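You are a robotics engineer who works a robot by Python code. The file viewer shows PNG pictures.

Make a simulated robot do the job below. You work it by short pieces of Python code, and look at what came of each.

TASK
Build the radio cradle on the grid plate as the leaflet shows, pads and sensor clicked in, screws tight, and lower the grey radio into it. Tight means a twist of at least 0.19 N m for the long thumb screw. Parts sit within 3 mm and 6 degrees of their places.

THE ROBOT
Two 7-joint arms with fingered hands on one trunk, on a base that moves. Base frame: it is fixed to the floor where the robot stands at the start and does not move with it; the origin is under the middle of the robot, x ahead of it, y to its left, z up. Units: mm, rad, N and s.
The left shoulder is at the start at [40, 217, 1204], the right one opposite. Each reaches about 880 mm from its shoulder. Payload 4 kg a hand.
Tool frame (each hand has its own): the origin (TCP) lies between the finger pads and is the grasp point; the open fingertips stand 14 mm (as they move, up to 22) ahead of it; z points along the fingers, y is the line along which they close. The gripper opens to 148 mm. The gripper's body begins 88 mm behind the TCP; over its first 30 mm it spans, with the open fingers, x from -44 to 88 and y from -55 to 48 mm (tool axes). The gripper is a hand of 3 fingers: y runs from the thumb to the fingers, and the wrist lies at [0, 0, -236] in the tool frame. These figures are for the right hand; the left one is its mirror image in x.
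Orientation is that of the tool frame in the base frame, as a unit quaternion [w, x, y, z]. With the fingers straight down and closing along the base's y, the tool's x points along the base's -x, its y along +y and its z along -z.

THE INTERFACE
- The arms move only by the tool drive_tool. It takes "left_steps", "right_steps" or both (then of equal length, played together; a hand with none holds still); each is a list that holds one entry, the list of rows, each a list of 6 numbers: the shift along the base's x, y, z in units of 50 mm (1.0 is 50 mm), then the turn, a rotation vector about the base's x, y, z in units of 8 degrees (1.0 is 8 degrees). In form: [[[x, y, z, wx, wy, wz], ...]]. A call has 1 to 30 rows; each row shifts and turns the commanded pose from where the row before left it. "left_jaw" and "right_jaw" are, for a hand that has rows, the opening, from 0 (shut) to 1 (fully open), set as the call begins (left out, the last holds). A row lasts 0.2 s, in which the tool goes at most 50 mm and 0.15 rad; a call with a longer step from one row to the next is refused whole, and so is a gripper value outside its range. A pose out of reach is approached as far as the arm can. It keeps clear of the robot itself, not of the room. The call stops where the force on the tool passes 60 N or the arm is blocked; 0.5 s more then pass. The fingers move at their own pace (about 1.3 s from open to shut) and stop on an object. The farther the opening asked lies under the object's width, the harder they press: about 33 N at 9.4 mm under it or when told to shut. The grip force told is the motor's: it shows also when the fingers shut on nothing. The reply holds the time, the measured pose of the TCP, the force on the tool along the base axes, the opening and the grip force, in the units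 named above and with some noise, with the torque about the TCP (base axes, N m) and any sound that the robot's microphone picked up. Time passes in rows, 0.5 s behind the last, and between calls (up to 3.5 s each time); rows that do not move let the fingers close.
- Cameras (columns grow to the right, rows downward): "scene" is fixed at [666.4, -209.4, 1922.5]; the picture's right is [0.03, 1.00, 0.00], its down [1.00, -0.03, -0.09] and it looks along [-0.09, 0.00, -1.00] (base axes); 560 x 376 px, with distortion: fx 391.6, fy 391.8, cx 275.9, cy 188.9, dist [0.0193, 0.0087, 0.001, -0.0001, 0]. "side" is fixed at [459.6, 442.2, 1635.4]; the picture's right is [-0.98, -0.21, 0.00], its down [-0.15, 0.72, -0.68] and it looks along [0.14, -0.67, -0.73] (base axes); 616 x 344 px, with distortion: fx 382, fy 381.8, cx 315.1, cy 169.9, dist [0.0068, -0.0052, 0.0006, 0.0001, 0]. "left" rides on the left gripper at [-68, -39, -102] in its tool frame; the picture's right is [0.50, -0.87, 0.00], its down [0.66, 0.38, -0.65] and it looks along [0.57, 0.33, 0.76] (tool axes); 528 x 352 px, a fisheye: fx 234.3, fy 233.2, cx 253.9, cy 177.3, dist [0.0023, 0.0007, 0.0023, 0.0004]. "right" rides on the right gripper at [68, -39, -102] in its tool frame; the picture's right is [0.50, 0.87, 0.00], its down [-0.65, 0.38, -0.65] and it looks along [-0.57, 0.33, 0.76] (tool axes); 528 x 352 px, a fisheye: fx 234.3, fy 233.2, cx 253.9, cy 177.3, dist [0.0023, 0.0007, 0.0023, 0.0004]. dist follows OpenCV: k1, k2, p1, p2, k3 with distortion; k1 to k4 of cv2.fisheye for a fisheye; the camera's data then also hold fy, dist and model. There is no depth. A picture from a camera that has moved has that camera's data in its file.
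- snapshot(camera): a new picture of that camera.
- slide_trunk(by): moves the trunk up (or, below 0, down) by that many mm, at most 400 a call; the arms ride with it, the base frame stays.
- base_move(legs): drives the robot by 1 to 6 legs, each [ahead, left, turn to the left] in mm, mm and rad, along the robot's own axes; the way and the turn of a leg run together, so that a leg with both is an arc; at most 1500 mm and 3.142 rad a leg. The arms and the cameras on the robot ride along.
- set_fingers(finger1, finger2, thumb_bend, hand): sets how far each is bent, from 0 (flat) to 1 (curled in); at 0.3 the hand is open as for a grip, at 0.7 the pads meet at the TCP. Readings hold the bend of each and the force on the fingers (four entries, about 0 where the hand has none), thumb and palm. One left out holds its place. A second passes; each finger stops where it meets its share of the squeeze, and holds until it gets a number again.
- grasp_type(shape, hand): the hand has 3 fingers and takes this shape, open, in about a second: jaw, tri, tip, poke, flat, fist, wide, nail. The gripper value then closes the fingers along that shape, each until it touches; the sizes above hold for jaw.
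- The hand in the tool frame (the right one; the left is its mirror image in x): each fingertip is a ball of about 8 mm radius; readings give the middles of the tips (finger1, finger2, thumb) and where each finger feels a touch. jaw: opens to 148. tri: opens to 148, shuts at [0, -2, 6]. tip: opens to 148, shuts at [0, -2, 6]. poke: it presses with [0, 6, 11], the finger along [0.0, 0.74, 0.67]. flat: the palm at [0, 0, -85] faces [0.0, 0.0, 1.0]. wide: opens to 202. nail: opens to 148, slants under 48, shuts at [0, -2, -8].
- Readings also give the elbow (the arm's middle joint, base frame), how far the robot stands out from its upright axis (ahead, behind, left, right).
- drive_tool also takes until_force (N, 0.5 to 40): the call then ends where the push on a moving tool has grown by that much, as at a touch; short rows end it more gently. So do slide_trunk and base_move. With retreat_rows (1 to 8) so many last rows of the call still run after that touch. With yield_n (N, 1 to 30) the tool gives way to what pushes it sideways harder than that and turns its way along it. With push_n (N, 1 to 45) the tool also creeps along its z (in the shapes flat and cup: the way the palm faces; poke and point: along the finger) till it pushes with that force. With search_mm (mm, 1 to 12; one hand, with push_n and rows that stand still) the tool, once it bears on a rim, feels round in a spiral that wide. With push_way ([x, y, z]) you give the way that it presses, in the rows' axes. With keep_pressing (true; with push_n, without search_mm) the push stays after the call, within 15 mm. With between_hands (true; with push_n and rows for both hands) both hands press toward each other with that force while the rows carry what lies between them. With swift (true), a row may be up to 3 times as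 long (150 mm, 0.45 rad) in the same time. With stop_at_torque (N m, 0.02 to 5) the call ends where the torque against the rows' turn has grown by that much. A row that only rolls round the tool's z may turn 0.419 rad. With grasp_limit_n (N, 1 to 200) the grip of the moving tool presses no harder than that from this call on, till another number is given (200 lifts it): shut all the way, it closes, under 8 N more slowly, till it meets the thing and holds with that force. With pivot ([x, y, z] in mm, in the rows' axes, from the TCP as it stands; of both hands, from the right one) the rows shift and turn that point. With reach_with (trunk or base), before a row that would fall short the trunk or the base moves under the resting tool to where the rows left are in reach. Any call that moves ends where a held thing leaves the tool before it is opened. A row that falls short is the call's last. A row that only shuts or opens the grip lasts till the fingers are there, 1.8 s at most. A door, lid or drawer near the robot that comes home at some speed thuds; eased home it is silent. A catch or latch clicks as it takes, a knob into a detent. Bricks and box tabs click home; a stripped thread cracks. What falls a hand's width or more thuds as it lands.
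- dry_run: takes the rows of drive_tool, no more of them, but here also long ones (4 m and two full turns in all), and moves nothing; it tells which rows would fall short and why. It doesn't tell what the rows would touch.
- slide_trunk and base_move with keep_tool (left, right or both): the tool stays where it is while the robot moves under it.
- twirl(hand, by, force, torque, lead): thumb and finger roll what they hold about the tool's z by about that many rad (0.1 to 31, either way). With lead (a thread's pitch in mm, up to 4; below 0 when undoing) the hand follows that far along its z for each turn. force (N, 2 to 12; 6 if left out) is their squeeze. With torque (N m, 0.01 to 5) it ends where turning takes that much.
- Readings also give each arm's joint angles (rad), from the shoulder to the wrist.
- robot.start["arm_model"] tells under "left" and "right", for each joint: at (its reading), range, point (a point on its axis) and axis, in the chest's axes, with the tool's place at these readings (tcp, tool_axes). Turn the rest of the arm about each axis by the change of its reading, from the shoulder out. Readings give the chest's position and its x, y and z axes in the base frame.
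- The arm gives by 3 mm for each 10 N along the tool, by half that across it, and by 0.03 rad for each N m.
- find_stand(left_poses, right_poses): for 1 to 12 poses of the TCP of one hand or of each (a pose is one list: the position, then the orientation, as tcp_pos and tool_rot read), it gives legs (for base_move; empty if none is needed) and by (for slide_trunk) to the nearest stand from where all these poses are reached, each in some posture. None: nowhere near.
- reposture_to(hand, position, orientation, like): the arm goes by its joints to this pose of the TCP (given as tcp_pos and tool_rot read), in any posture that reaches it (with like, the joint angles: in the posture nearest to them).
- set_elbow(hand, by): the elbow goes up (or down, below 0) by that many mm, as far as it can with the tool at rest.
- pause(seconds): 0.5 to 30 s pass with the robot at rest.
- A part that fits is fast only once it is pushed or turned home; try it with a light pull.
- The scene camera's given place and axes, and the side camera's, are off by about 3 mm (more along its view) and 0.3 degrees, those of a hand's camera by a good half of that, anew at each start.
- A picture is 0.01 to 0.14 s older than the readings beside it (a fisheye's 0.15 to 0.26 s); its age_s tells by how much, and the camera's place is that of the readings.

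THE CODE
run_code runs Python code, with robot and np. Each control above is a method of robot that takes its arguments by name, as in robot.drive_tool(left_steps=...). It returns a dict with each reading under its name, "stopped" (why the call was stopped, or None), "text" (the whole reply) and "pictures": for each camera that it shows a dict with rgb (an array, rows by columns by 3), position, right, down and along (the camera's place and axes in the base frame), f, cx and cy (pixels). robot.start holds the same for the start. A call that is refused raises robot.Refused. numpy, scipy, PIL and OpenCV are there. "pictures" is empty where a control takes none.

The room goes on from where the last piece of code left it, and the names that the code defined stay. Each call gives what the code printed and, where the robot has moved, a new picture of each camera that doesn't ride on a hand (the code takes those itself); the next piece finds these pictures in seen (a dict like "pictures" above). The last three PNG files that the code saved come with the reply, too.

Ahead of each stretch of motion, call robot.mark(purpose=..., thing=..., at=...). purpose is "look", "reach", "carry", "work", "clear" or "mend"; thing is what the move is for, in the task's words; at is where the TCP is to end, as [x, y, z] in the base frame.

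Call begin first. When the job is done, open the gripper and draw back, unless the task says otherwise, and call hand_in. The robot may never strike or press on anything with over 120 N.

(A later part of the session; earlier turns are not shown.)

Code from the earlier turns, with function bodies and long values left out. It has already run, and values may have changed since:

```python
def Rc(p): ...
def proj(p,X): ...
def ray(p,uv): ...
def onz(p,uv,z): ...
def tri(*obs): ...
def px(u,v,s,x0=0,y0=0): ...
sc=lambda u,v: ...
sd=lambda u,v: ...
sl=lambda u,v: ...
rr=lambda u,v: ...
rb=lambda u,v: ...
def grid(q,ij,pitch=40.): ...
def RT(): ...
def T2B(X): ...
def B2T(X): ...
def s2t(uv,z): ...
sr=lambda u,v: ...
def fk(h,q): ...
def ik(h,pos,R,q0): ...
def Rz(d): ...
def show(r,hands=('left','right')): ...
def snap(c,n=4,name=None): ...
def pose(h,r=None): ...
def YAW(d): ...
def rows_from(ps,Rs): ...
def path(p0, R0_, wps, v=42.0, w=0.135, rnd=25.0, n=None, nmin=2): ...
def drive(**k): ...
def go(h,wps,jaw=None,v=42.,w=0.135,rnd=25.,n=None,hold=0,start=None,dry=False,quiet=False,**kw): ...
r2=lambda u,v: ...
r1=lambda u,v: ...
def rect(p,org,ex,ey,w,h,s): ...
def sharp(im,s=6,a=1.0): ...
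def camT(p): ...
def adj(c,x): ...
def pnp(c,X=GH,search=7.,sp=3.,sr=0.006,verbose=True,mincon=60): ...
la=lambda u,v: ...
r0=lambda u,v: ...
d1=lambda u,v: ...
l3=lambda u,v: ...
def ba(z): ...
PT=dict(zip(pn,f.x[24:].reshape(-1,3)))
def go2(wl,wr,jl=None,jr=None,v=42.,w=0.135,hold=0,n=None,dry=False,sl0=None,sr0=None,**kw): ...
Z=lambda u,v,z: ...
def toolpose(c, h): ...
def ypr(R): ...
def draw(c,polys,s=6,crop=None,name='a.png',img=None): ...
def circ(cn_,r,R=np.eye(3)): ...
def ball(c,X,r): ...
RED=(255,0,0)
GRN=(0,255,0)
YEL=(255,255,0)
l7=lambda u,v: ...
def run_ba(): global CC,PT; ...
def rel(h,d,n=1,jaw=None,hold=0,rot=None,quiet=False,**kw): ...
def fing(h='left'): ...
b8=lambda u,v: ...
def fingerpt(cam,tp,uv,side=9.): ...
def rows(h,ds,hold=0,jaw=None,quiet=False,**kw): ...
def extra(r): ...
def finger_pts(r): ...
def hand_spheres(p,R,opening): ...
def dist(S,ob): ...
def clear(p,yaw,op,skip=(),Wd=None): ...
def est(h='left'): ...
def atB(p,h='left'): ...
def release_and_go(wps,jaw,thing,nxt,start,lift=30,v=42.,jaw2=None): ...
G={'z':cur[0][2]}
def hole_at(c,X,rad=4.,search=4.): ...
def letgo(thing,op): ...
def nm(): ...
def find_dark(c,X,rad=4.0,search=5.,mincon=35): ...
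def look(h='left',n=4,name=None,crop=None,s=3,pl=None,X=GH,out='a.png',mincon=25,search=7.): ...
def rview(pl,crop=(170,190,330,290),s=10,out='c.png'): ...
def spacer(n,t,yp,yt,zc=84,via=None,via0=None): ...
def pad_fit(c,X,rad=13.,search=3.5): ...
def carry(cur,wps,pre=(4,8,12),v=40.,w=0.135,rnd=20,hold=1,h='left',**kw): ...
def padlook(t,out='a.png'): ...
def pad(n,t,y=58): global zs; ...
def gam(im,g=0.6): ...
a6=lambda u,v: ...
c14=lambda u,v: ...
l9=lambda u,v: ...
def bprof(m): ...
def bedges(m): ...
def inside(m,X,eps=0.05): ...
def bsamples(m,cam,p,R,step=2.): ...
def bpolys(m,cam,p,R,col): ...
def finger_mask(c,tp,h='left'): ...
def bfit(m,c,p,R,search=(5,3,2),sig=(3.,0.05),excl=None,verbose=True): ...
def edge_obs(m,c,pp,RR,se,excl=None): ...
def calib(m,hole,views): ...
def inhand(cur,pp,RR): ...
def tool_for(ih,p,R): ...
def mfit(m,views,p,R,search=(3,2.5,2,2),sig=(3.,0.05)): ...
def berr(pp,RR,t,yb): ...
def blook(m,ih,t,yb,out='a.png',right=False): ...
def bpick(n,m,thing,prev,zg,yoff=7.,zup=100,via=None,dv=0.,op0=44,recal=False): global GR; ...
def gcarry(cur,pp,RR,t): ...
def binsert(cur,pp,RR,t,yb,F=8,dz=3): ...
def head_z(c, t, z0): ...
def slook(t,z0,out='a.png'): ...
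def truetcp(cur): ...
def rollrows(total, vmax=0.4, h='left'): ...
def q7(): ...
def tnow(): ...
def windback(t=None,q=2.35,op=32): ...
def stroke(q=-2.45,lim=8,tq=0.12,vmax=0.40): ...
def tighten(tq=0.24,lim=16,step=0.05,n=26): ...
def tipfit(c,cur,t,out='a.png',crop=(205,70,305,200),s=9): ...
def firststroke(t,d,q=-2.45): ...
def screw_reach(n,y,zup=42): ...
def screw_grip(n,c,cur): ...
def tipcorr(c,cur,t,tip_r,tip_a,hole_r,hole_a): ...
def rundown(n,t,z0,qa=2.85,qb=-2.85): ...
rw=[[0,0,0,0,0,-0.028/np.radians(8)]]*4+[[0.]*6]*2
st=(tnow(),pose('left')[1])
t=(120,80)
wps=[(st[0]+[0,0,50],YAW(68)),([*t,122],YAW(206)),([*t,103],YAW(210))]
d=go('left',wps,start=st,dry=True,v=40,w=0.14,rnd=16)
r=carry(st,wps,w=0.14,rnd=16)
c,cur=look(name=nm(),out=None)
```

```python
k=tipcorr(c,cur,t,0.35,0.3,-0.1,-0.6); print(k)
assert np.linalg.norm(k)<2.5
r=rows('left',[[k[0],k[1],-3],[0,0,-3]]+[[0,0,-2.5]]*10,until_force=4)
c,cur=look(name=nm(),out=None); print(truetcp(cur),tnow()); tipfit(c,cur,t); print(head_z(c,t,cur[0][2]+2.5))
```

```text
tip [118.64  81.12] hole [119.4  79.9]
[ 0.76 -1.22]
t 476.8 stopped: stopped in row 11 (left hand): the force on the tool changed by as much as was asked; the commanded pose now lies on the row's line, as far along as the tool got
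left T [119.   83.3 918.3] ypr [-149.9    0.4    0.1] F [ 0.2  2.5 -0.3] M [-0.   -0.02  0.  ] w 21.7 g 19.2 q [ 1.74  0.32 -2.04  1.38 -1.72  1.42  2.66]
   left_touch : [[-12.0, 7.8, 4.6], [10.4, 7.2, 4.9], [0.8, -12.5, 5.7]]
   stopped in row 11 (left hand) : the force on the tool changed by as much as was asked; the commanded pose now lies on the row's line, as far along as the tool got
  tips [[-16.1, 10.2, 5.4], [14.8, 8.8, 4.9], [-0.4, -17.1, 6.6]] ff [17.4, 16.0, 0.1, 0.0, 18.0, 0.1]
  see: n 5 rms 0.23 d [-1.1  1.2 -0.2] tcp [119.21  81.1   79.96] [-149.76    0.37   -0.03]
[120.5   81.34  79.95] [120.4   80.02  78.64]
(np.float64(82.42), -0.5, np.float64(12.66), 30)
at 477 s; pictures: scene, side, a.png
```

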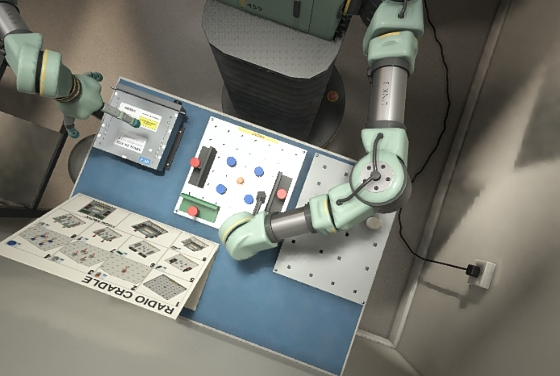

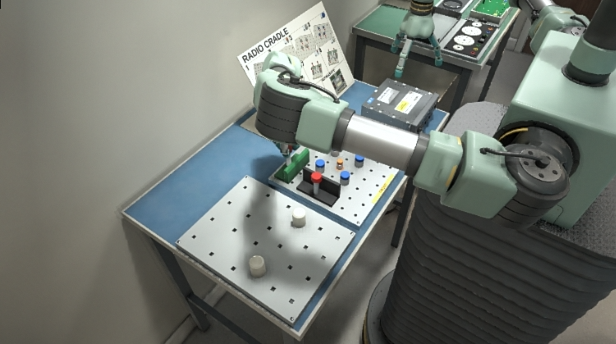

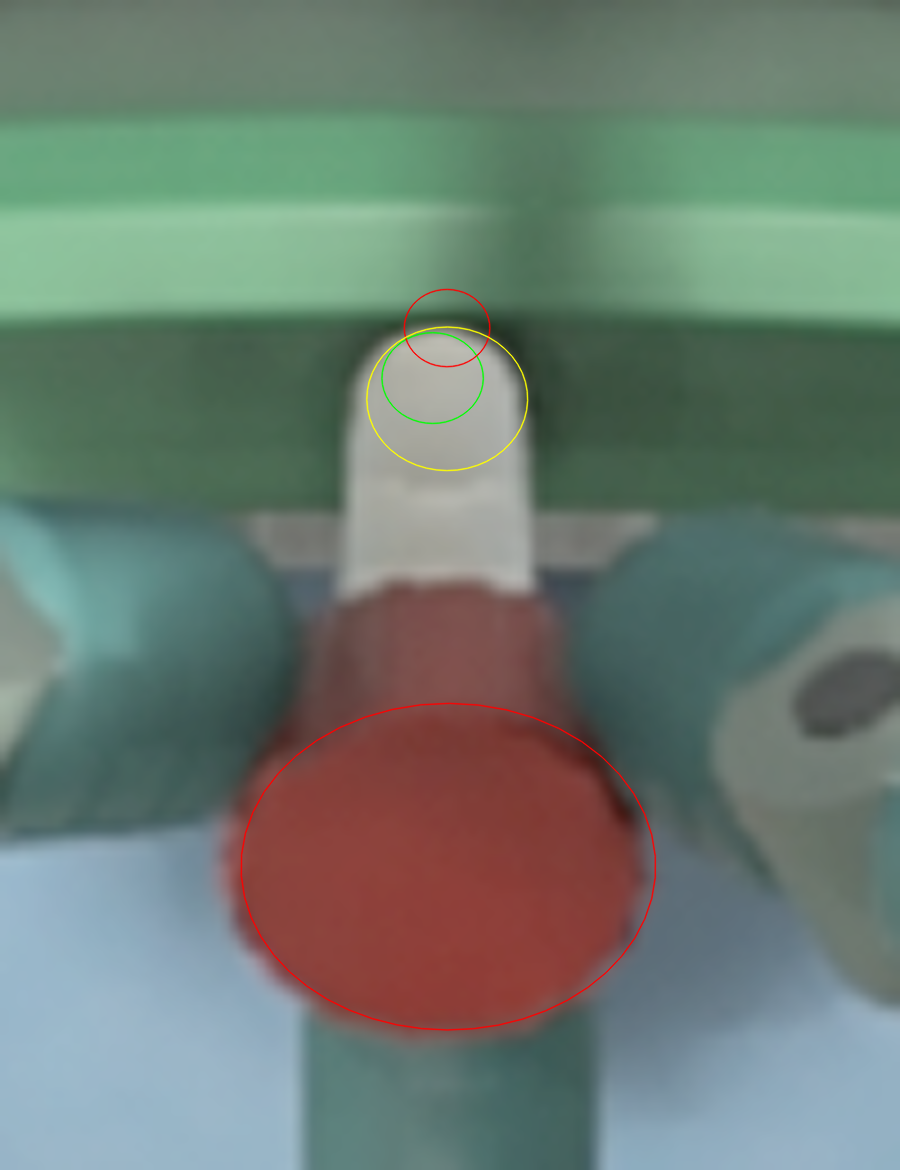

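```python
r=firststroke(t,[-0.3,-0.4,-1.2],q=-2.85)
c,cur,hz=slook(t,81,out=None); print(truetcp(cur),tnow())
if not r['stopped'] and hz<82.1:
    c,cur,hz=rundown(4,(*t,77),77.5); print(truetcp(cur))
```

```text
t 481.3 stopped: None
left T [117.   83.2 919.1] ypr [-105.4   -0.1   -0.2] F [0.2 2.  1.3] M [-0.01 -0.02  0.04] w 21.7 g 8.0 q [ 1.79  0.3  -2.13  1.39 -1.63  1.33 -2.82]
   left_touch : [[-10.4, 8.5, 4.9], [10.5, 6.8, 5.6], [0.7, -11.8, 5.2]]
  tips [[-16.1, 10.2, 5.4], [16.2, 8.9, 4.6], [-0.4, -17.1, 6.6]] ff [7.4, 6.9, 0.0, 0.1, 7.6, 0.0]
  see: n 1 rms 0.02 d [-1.3 -2.9 -0. ] tcp [118.8   78.38  78.85] [-105.26   -0.04   -0.39]
  head (np.float64(80.1), 0.77, np.float64(12.89), 33)
[119.55  79.45  78.84] [118.37  79.97  79.44]
t 485.3 stopped: None
left T [119.3  81.4 915.7] ypr [-140.3    0.3   -0. ] F [-0.7 -0.8 -0.5] M [-0.02 -0.03 -0.01] w 31.5 g 0.1 q [ 1.74  0.32 -2.05  1.37 -1.72  1.41  2.83]
t 490.0 stopped: None
left T [119.   82.  914.6] ypr [-105.8    0.    -0. ] F [-0.4 -0.1  0.2] M [-0.03  0.04  0.01] w 22.8 g 5.9 q [ 1.78  0.3  -2.13  1.37 -1.62  1.34 -2.84]
   left_touch : [[-11.0, 5.0, 5.4], [10.6, 6.2, 5.9], [-1.0, -13.9, 6.4]]
t 494.1 stopped: None
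left T [119.6  82.2 915.8] ypr [-139.6    0.2    0. ] F [ 0.  -0.1  0.4] M [-0.01 -0.01  0.01] w 31.7 g 0.0 q [ 1.74  0.32 -2.04  1.37 -1.72  1.42  2.84]
t 499.4 stopped: None
left T [119.9  82.  915.7] ypr [-105.7    0.2    0.1] F [-0.1  1.  -2. ] M [ 0.03 -0.02  0.02] w 21.6 g 7.5 q [ 1.79  0.29 -2.15  1.38 -1.6   1.33 -2.84]
   left_touch : [[-11.4, 8.0, 4.3], [11.4, 6.7, 5.8], [-0.4, -14.0, 6.0]]
t 503.9 stopped: None
left T [120.   83.5 920.2] ypr [-140.2    0.2    0.1] F [-0.4  0.6  0.4] M [0.   0.   0.01] w 32.3 g 0.0 q [ 1.75  0.32 -2.05  1.38 -1.71  1.41  2.84]
t 509.2 stopped: None
left T [118.2  83.2 916.9] ypr [-105.8    0.     0.2] F [-0.7 -0.8 -1.6] M [0.01 0.   0.03] w 21.3 g 8.6 q [ 1.79  0.3  -2.14  1.39 -1.63  1.33 -2.83]
   left_touch : [[-11.5, 6.0, 5.8], [11.5, 5.9, 5.7], [-1.4, -11.5, 5.6]]
t 514.8 stopped: None
left T [117.9  84.5 919.4] ypr [-140.8    0.3    0.2] F [-0.8  0.3  0.5] M [ 0.03 -0.01 -0.04] w 31.1 g 0.1 q [ 1.75  0.32 -2.06  1.38 -1.71  1.4   2.83]
t 519.0 stopped: stopped in row 15 (left hand): the torque grew by the amount asked; the commanded pose is now the measured one
left T [117.8  86.1 917.5] ypr [-46.2   0.2   0.3] F [-1.4  2.8 -0.4] M [0.01 0.02 0.12] w 22.2 g 7.9 q [ 1.78  0.3  -2.13  1.38 -1.63  1.34 -1.79]
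   left_touch : [[-11.2, 9.2, 5.1], [7.2, 5.8, 4.7], [-1.6, -13.8, 6.4]]
   stopped in row 15 (left hand) : the torque grew by the amount asked; the commanded pose is now the measured one
  see: n 12 rms 0.09 d [-3.1 -2.9 -0.7] tcp [119.93  81.73  78.42] [-47.79   0.13   0.13]
  head (np.float64(77.07), 0.12, np.float64(12.62), 33)
[119.43  82.93  78.43]
at 519 s; pictures: scene, side, a.png
```

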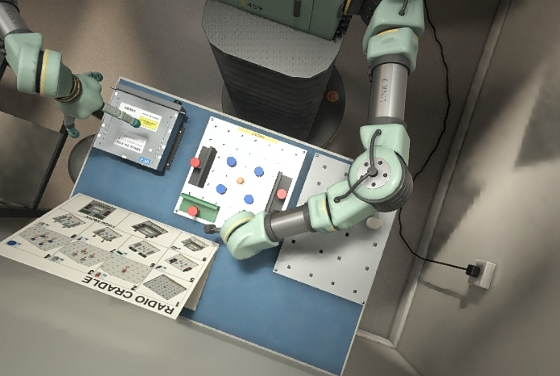

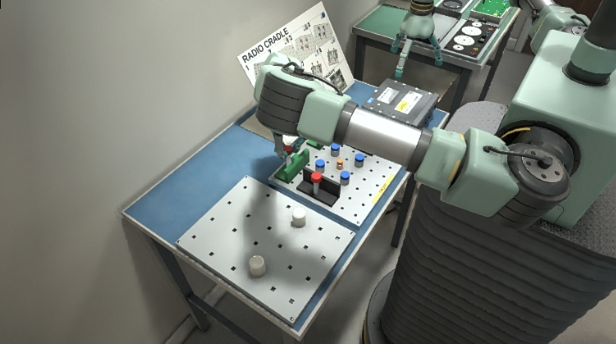

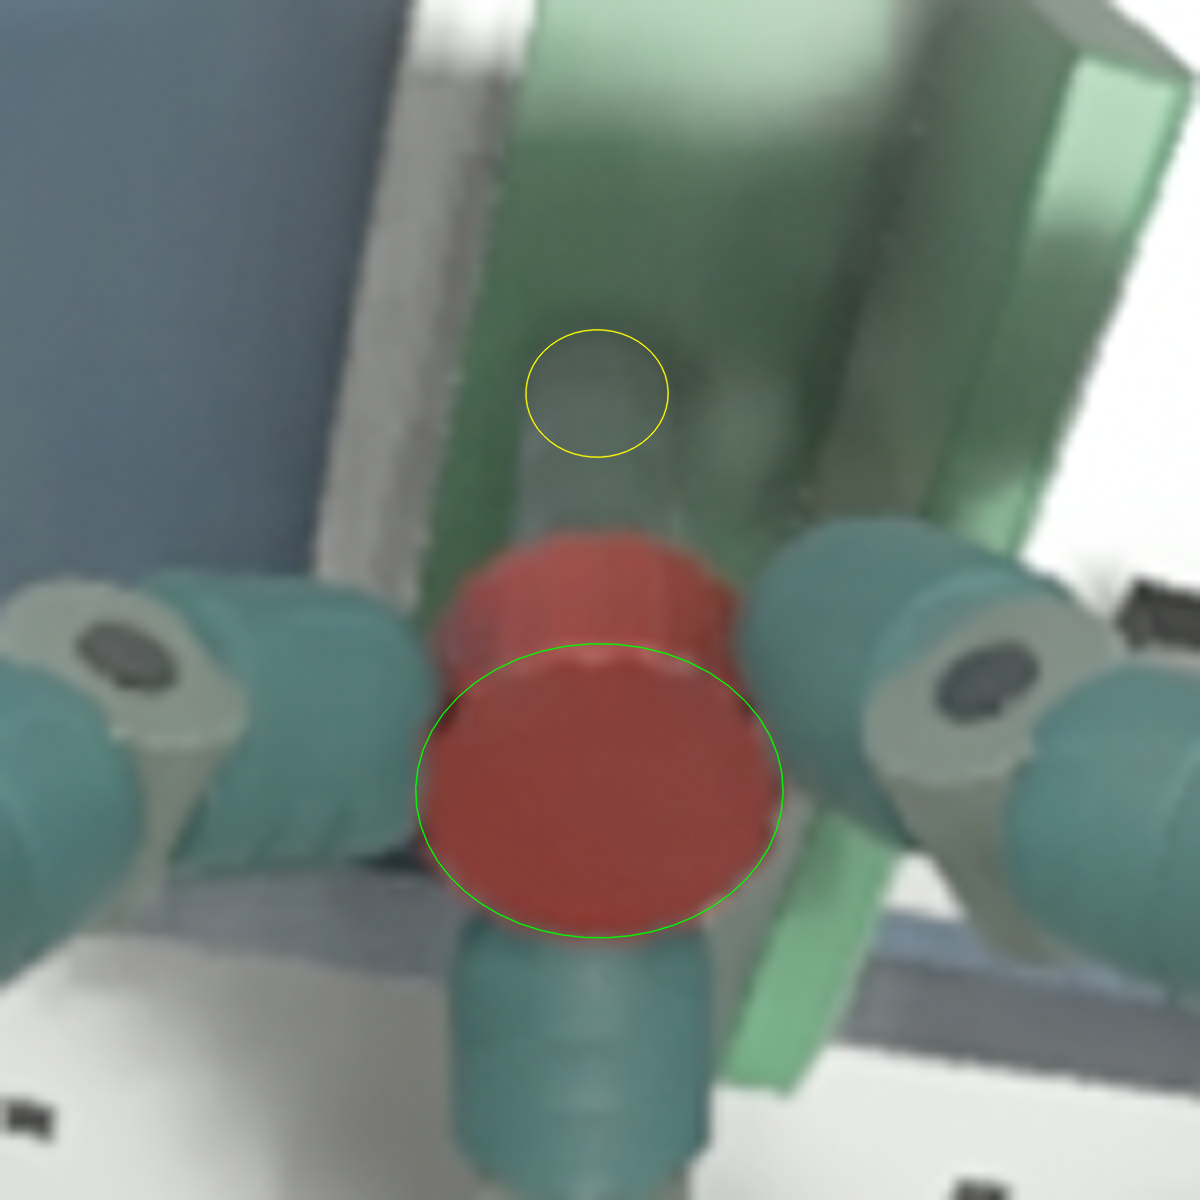

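```python
r=tighten(tq=0.21,step=0.04,n=18)
```

```text
t 521.7 stopped: stopped in row 7 (left hand): the torque grew by the amount asked; the commanded pose is now the measured one
left T [119.9  86.3 918.8] ypr [-55.8   0.1  -0.1] F [0.4 2.1 0.6] M [-0.01  0.06  0.26] w 22.5 g 16.0 q [ 1.78  0.3  -2.13  1.38 -1.63  1.34 -1.97]
   left_touch : [[-10.5, 8.2, 5.4], [7.8, 4.0, 5.0], [0.4, -15.2, 5.3]]
   stopped in row 7 (left hand) : the torque grew by the amount asked; the commanded pose is now the measured one
  tips [[-13.0, 12.1, 4.7], [12.8, 7.3, 4.4], [-0.2, -19.7, 5.7]] ff [18.0, 9.3, 0.0, 0.1, 19.6, 0.1]
turned -9.6
at 522 s; pictures: scene, side
```

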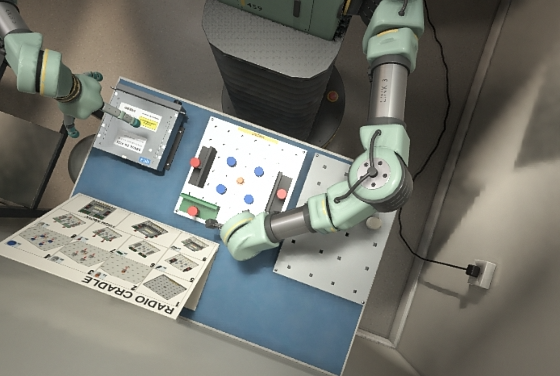

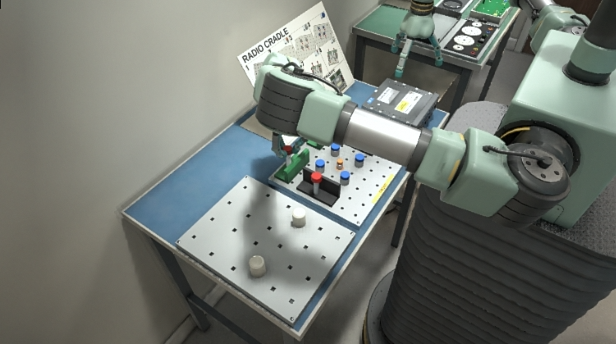

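```python
def post_reach(n,y,prev,op0,zup):
    c,cur=letgo(prev,op0)
    tg=np.array([*PT[n][:2],73.])+[0.8,0,0]; st=(tnow(),pose('left')[1])
    robot.mark(purpose='reach',thing='white post',at=atB([*tg[:2],38]))
    r=go('left',[(st[0]+[0,0,zup],None),(np.r_[tg[:2],max(100,st[0][2]+zup-8)],YAW(y)),(tg,None)],start=st,rnd=20,hold=1,w=0.14,jaw=46/148)
    c,cur=look(name=nm(),out=None); print('true',truetcp(cur),tnow())
    p=PT[n]; draw(c,[(circ([*p[:2],46],16),GRN),(circ([*p[:2],46],13),GRN),(circ([*p[:2],2],16),YEL)],7,(170,30,340,200),'a.png')
    return c,cur
c,cur=post_reach('post0',10,'thumb screw',40,42)
```

```text
see: n 11 rms 0.06 d [-1.1 -2.2 -0.1] tcp [120.59  81.82  78.28] [-56.02   0.14   0.01]
t 527.0 stopped: None
left T [-14.9 222.6 913.5] ypr [ 9.9 -0.2  0.3] F [-0.1 -1.   0.5] M [-0.01  0.01  0.  ] w 46.2 g 0.1 q [ 1.89  0.8  -2.22  2.05 -1.93  1.31 -0.58]
  see: n 8 rms 0.08 d [-0.6 -1.5 -0.6] tcp [-14.39 219.27  73.48] [10.13 -0.22  0.13]
true [-15.67 219.5   73.48] [-13.52 219.41  73.84]
at 527 s; pictures: scene, side, a.png
```

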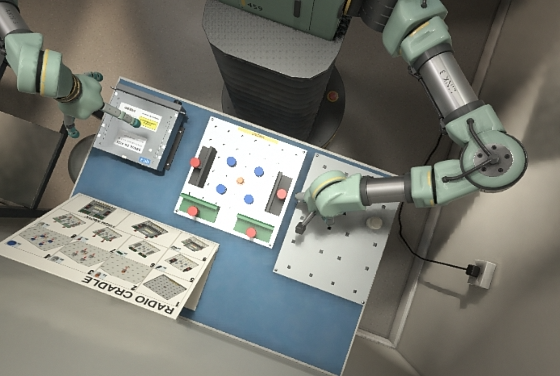

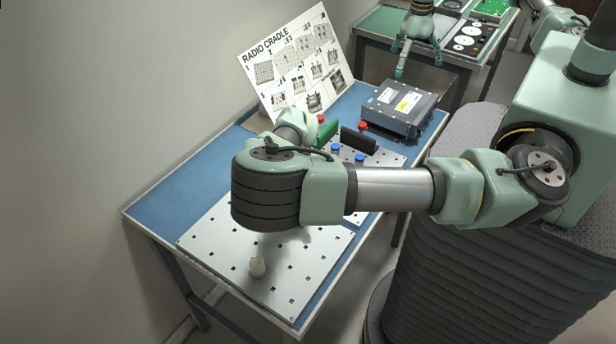

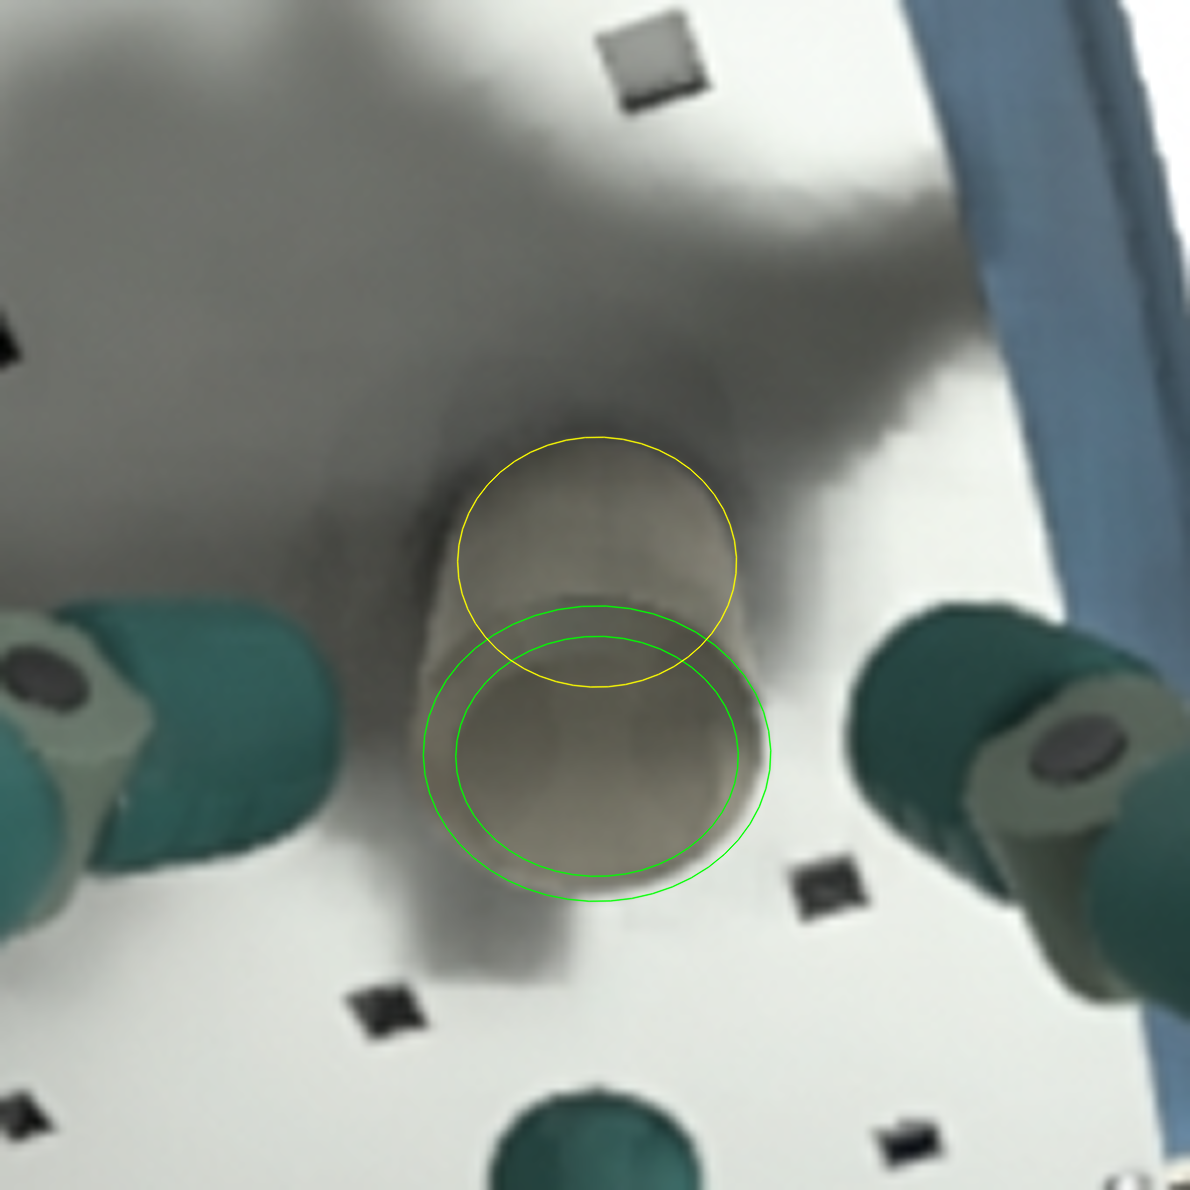

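```python
def post_grip(cur,k):
    dz=cur[0][2]-39
    r=rows('left',[[k[0],k[1],-5],[0,0,-(dz-5)*0.4],[0,0,-(dz-5)*0.4],[0,0,-(dz-5)*0.2]],hold=1); print('true',tnow())
    r=rows('left',[[0,0,0]],hold=1,jaw=0,grasp_limit_n=20); assert 26<r['left_width']<34
    c,cur=look(name=nm(),out=None); print('true',truetcp(cur),tnow()); G['zp']=(cur[0][2]+tnow()[2])/2
    return c,cur
def postlook(t,out='a.png'):
    c,cur=look(name=nm(),out=None); tt=truetcp(cur); ax=cur[1][:,2]; print('true',tt,tnow()); z=G['zp']
    pl=[(circ([*t,0],4),GRN),(circ([*t,0],16),GRN),(circ(tt+ax*(z-2),16),YEL),(circ(tt+ax*(z-45),16),RED),(circ(tt+ax*(z-2+12),4),RED)]
    draw(c,pl,8,(185,60,325,215),out,img=gam(c['rgb'],0.8)); return c,cur
c,cur=post_grip(cur,[1.0,0.4])
t=(-120,-80); st=(tnow(),pose('left')[1]); zs=G['zp']-2
wps=[(st[0]+[0,0,44],None),([-108,150,84],None),([*t,80],None),([*t,zs+26],None)]
d=go('left',wps,start=st,dry=True,v=40,rnd=20); assert 'every row is in reach' in d['text']
robot.mark(purpose='carry',thing='white post',at=atB([*t,zs]))
r=carry(st,wps,rnd=20)
c,cur=postlook(t)
```

```text
t 528.2 stopped: None
left T [-13.7 222.3 878.2] ypr [ 9.9 -0.2  0.3] F [ 0.1  0.6 -1. ] M [ 0.   -0.01 -0.01] w 46.2 g 0.1 q [ 1.81  0.79 -2.22  2.02 -1.98  1.25 -0.55]
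  tips [[-26.7, 16.1, 6.9], [26.5, 15.0, 5.7], [-0.3, -30.9, 6.4]] ff [0.1, 0.1, 0.0, 0.1, 0.0, 0.0]
true [-12.29 219.04  38.54]
t 529.7 stopped: None
left T [-13.6 222.1 878. ] ypr [ 9.9 -0.2  0.2] F [ 0.1 -0.3 -0.2] M [-0.   -0.04  0.01] w 27.8 g 14.6 q [ 1.81  0.79 -2.22  2.02 -1.98  1.25 -0.55]
   left_mean force : [-0.13, -0.1, -0.09]
   left_touch : [[-13.7, 9.0, 3.8], [15.2, 9.2, 4.6], [0.2, -15.1, 5.8]]
  tips [[-18.0, 11.5, 5.3], [18.9, 11.8, 4.6], [0.1, -19.7, 5.8]] ff [12.1, 12.5, 0.1, 0.0, 12.5, 0.0]
  see: n 5 rms 0.05 d [-0.3 -0.4 -0.3] tcp [-12.31 219.37  37.67] [10.12 -0.23  0.12]
true [-13.6  219.6   37.67] [-12.22 218.85  38.34]
13 rows; every row is in reach
left fingertips at the last pose, as now bent (base frame): [[424.0, -325.0, 898.0], [388.0, -316.0, 897.0], [400.0, -351.0, 896.0]]
t 533.3 stopped: None
left T [-122.2  -76.2  905. ] ypr [ 9.9 -0.2  0.3] F [ 0.2  0.4 -1. ] M [-0.01 -0.01  0.  ] w 27.5 g 13.4 q [ 1.69  0.02 -1.91  2.04 -2.04  1.45  0.2 ]
   left_touch : [[-12.9, 9.2, 4.7], [15.4, 8.6, 5.4], [-0.3, -15.3, 6.5]]
  tips [[-18.0, 11.5, 5.3], [19.5, 10.7, 6.1], [0.1, -19.7, 5.8]] ff [11.9, 12.4, 0.1, 0.1, 12.7, 0.0]
  see: n 9 rms 0.11 d [ 0.1 -0.8  0.4] tcp [-119.15  -78.91   66.7 ] [10.16 -0.27  0.01]
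true [-120.43  -78.69   66.69] [-120.83  -79.48   65.34]
at 533 s; pictures: scene, side, a.png
```

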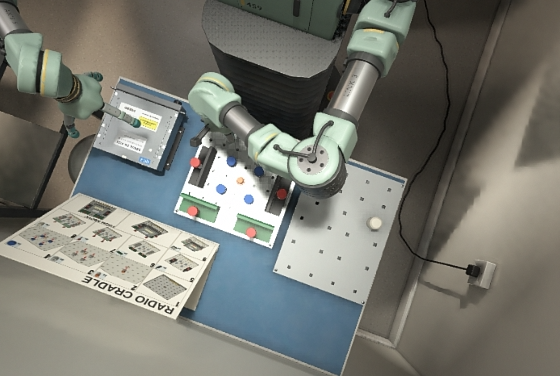

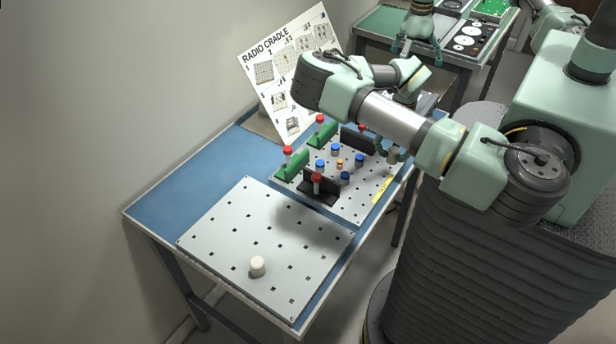

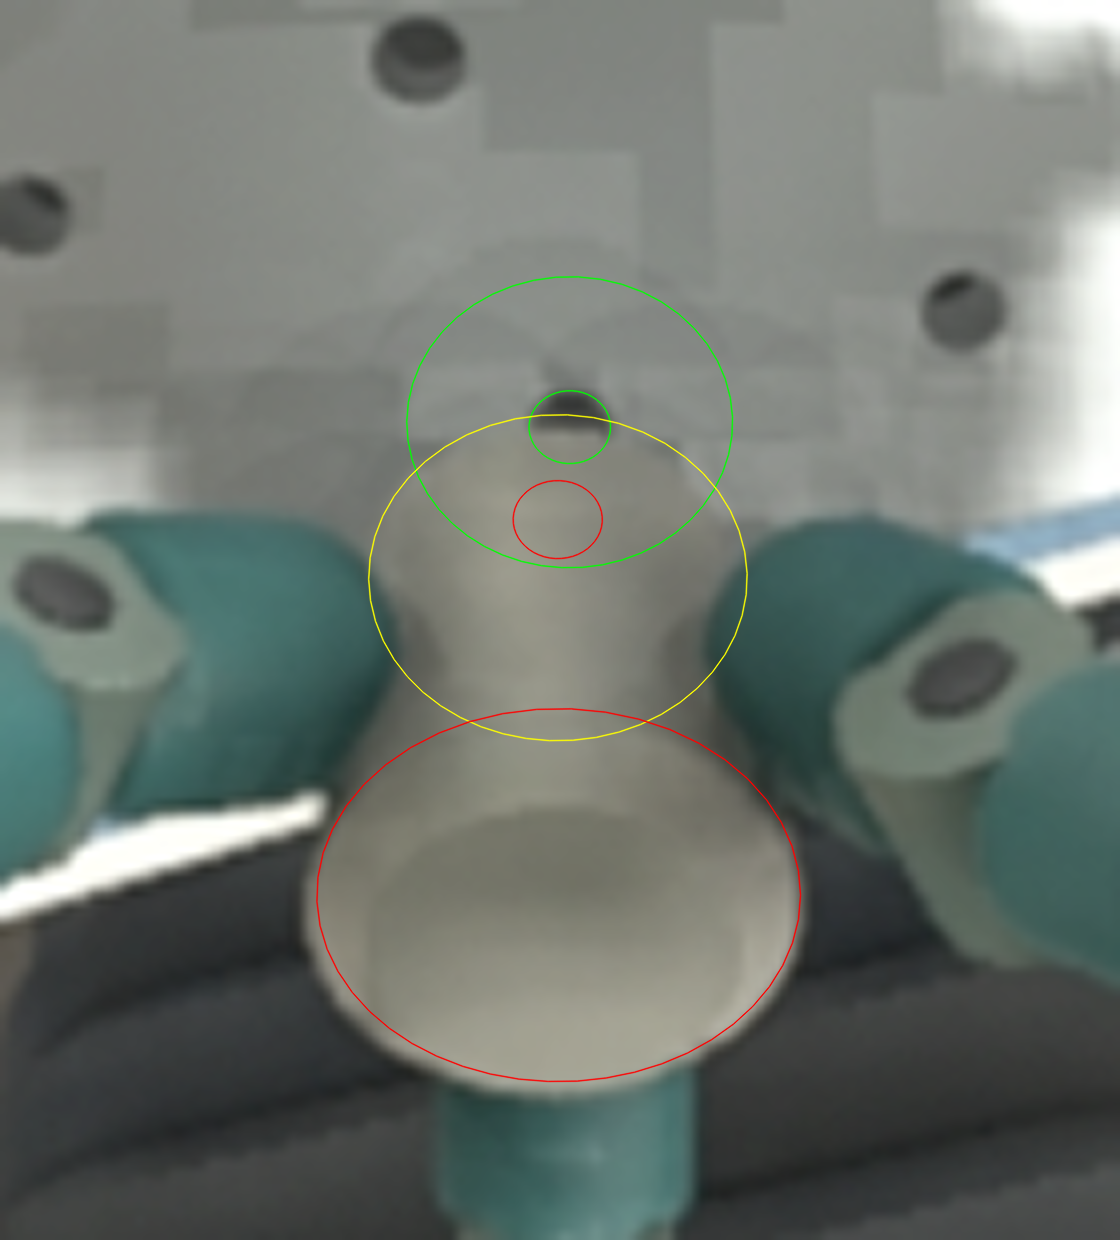

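```python
def post_down(cur,k):
    dz=cur[0][2]-zs
    r=rows('left',[[k[0],k[1],-(dz-20)*0.6],[0,0,-(dz-20)*0.4]]+[[0,0,-2.2]]*12,until_force=8); print(tnow(),'seat at',zs); return r
r=post_down(cur,[1.6,-1.9])
c,cur=postlook(t)
```

```text
t 536.5 stopped: stopped in row 13 (left hand): the force on the tool changed by as much as was asked; the commanded pose now lies on the row's line, as far along as the tool got
left T [-120.6  -79.3  874.1] ypr [ 9.9 -0.1  0.4] F [0.  0.5 1.5] M [ 0.    0.   -0.01] w 28.2 g 20.1 q [ 1.63  0.   -1.96  2.   -2.09  1.42  0.21]
   left_touch : [[-14.6, 9.2, 5.1], [14.8, 9.3, 5.3], [-0.8, -14.1, 4.9]]
   stopped in row 13 (left hand) : the force on the tool changed by as much as was asked; the commanded pose now lies on the row's line, as far along as the tool got
  tips [[-18.0, 11.5, 5.3], [19.3, 11.8, 5.7], [0.6, -18.7, 5.2]] ff [19.3, 19.0, 0.0, 0.0, 18.9, 0.0]
[-119.2   -82.49   34.44] seat at 36.00649962909275
  see: n 9 rms 0.11 d [ 1.1 -0.3  0.1] tcp [-117.77  -82.27   34.87] [10.13 -0.3   0.14]
true [-119.06  -82.04   34.87] [-119.2   -82.49   34.44]
at 537 s; pictures: scene, side, a.png
```

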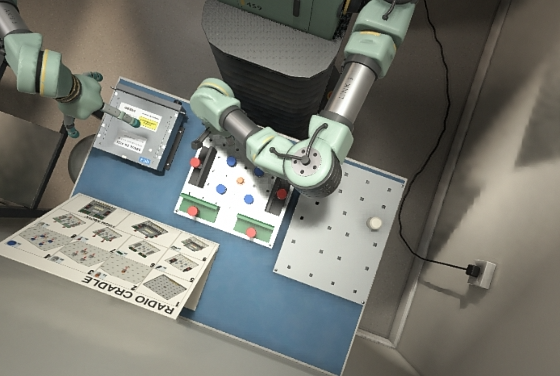

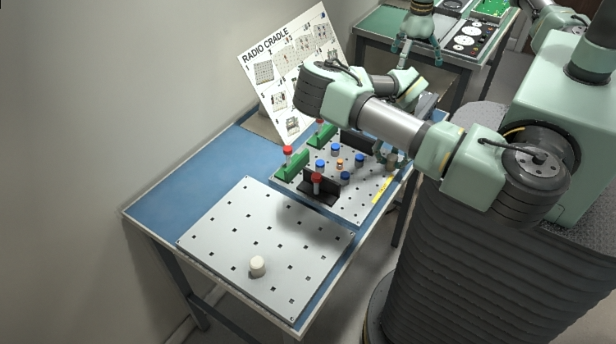

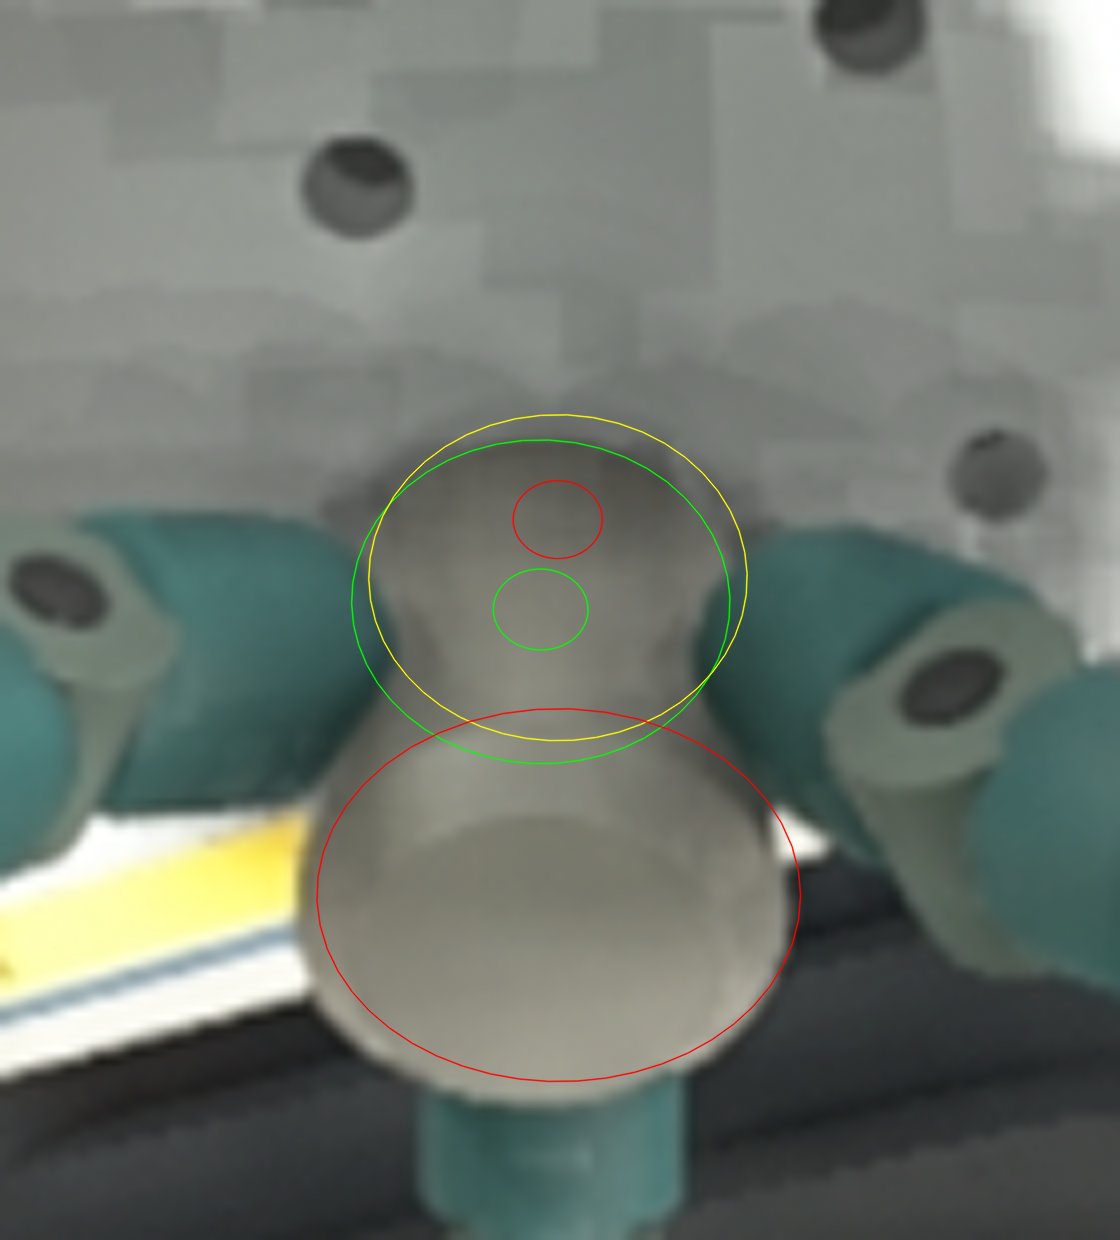

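```python
c,cur=post_reach('post1',10,'white post',44,52)
```

```text
see: n 7 rms 0.12 d [ 0.4 -1.5 -0.6] tcp [-118.65  -82.19   34.95] [10.08 -0.22  0.13]
t 541.6 stopped: None
left T [-14.4 383.8 911.2] ypr [10.  -0.1 -0.2] F [-0.8  0.9 -0.1] M [ 0.01 -0.03 -0.03] w 45.4 g 0.1 q [ 1.9   1.17 -2.2   1.87 -1.96  1.44 -1.15]
  see: n 3 rms 0.08 d [-0.4 -0.2  0.3] tcp [-13.02 380.64  71.77] [10.15 -0.1  -0.2 ]
true [-14.31 380.86  71.76] [-12.99 380.52  71.54]
at 542 s; pictures: scene, side, a.png
```

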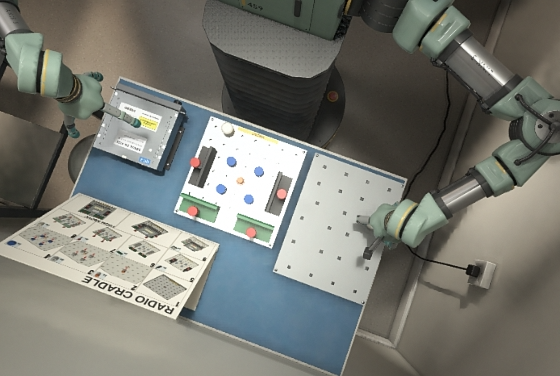

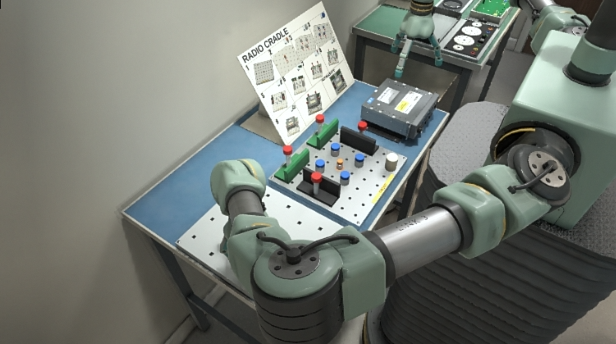

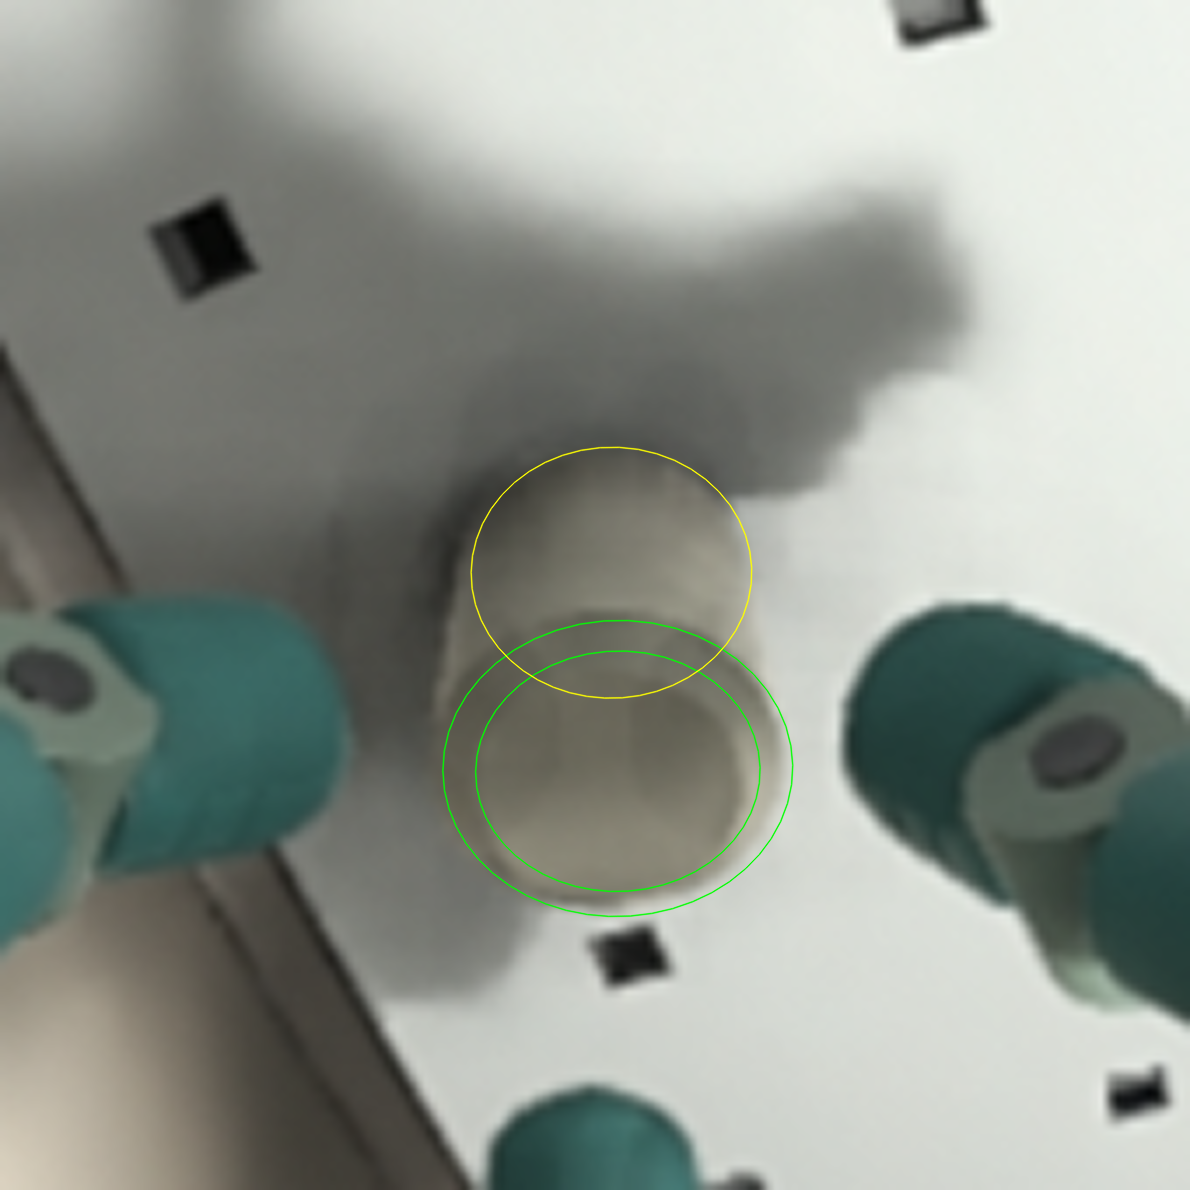

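```python
c,cur=post_grip(cur,[-0.5,-1.3])
t=(-120,80); st=(tnow(),pose('left')[1]); zs=G['zp']-3
wps=[(st[0]+[0,0,40],None),([*t,78],None),([*t,zs+26],None)]
d=go('left',wps,start=st,dry=True,v=40,rnd=20); assert 'every row is in reach' in d['text']
robot.mark(purpose='carry',thing='white post',at=atB([*t,zs]))
r=carry(st,wps,rnd=20)
c,cur=postlook(t)
```

```text
t 542.9 stopped: None
left T [-16.  381.6 880.4] ypr [ 9.9 -0.  -0.1] F [ 0.5  0.2 -0.1] M [-0.02  0.   -0.01] w 45.4 g 0.0 q [ 1.81  1.15 -2.2   1.85 -1.97  1.36 -1.1 ]
  tips [[-26.6, 16.0, 5.7], [27.1, 16.2, 5.5], [0.2, -30.5, 5.6]] ff [0.1, 0.0, 0.0, 0.0, 0.0, 0.0]
true [-14.61 378.37  40.74]
t 544.9 stopped: None
left T [-16.  381.7 880.2] ypr [ 9.9 -0.  -0.1] F [-0.4 -0.6  0.1] M [ 0.   -0.01  0.06] w 28.6 g 19.7 q [ 1.81  1.15 -2.2   1.85 -1.97  1.36 -1.1 ]
   left_mean force : [0.12, -0.03, 0.05]
   left_touch : [[-14.8, 8.1, 5.0], [13.8, 8.7, 6.3], [-0.6, -14.6, 5.5]]
  tips [[-18.9, 9.8, 4.2], [19.0, 11.2, 5.8], [-0.3, -19.7, 5.3]] ff [18.6, 18.8, 0.0, 0.0, 18.2, 0.1]
  see: n 2 rms 0.02 d [ 0.1 -0.3  0.4] tcp [-12.72 379.08  40.04] [10.12 -0.14 -0.13]
true [-14.   379.3   40.04] [-14.65 378.46  40.54]
12 rows; every row is in reach
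left fingertips at the last pose, as now bent (base frame): [[486.0, -179.0, 898.0], [449.0, -171.0, 897.0], [461.0, -205.0, 898.0]]
t 549.0 stopped: None
left T [-119.3   81.   905.2] ypr [ 9.9 -0.  -0.1] F [-0.4  0.  -0.2] M [ 0.02 -0.    0.  ] w 28.6 g 19.7 q [ 1.66  0.5  -1.94  2.35 -2.21  1.53  0.03]
   left_touch : [[-14.9, 9.0, 4.8], [14.0, 8.9, 5.8], [0.0, -15.6, 4.4]]
  tips [[-18.2, 11.1, 5.4], [19.0, 11.2, 5.8], [-0.3, -19.7, 5.3]] ff [19.4, 19.9, 0.1, 0.0, 17.0, 0.1]
  see: n 7 rms 0.07 d [ 0.4 -0.8  0.4] tcp [-117.23   77.66   64.77] [10.15 -0.21 -0.05]
true [-118.51   77.88   64.77] [-117.9    77.74   65.54]
at 549 s; pictures: scene, side, a.png
```

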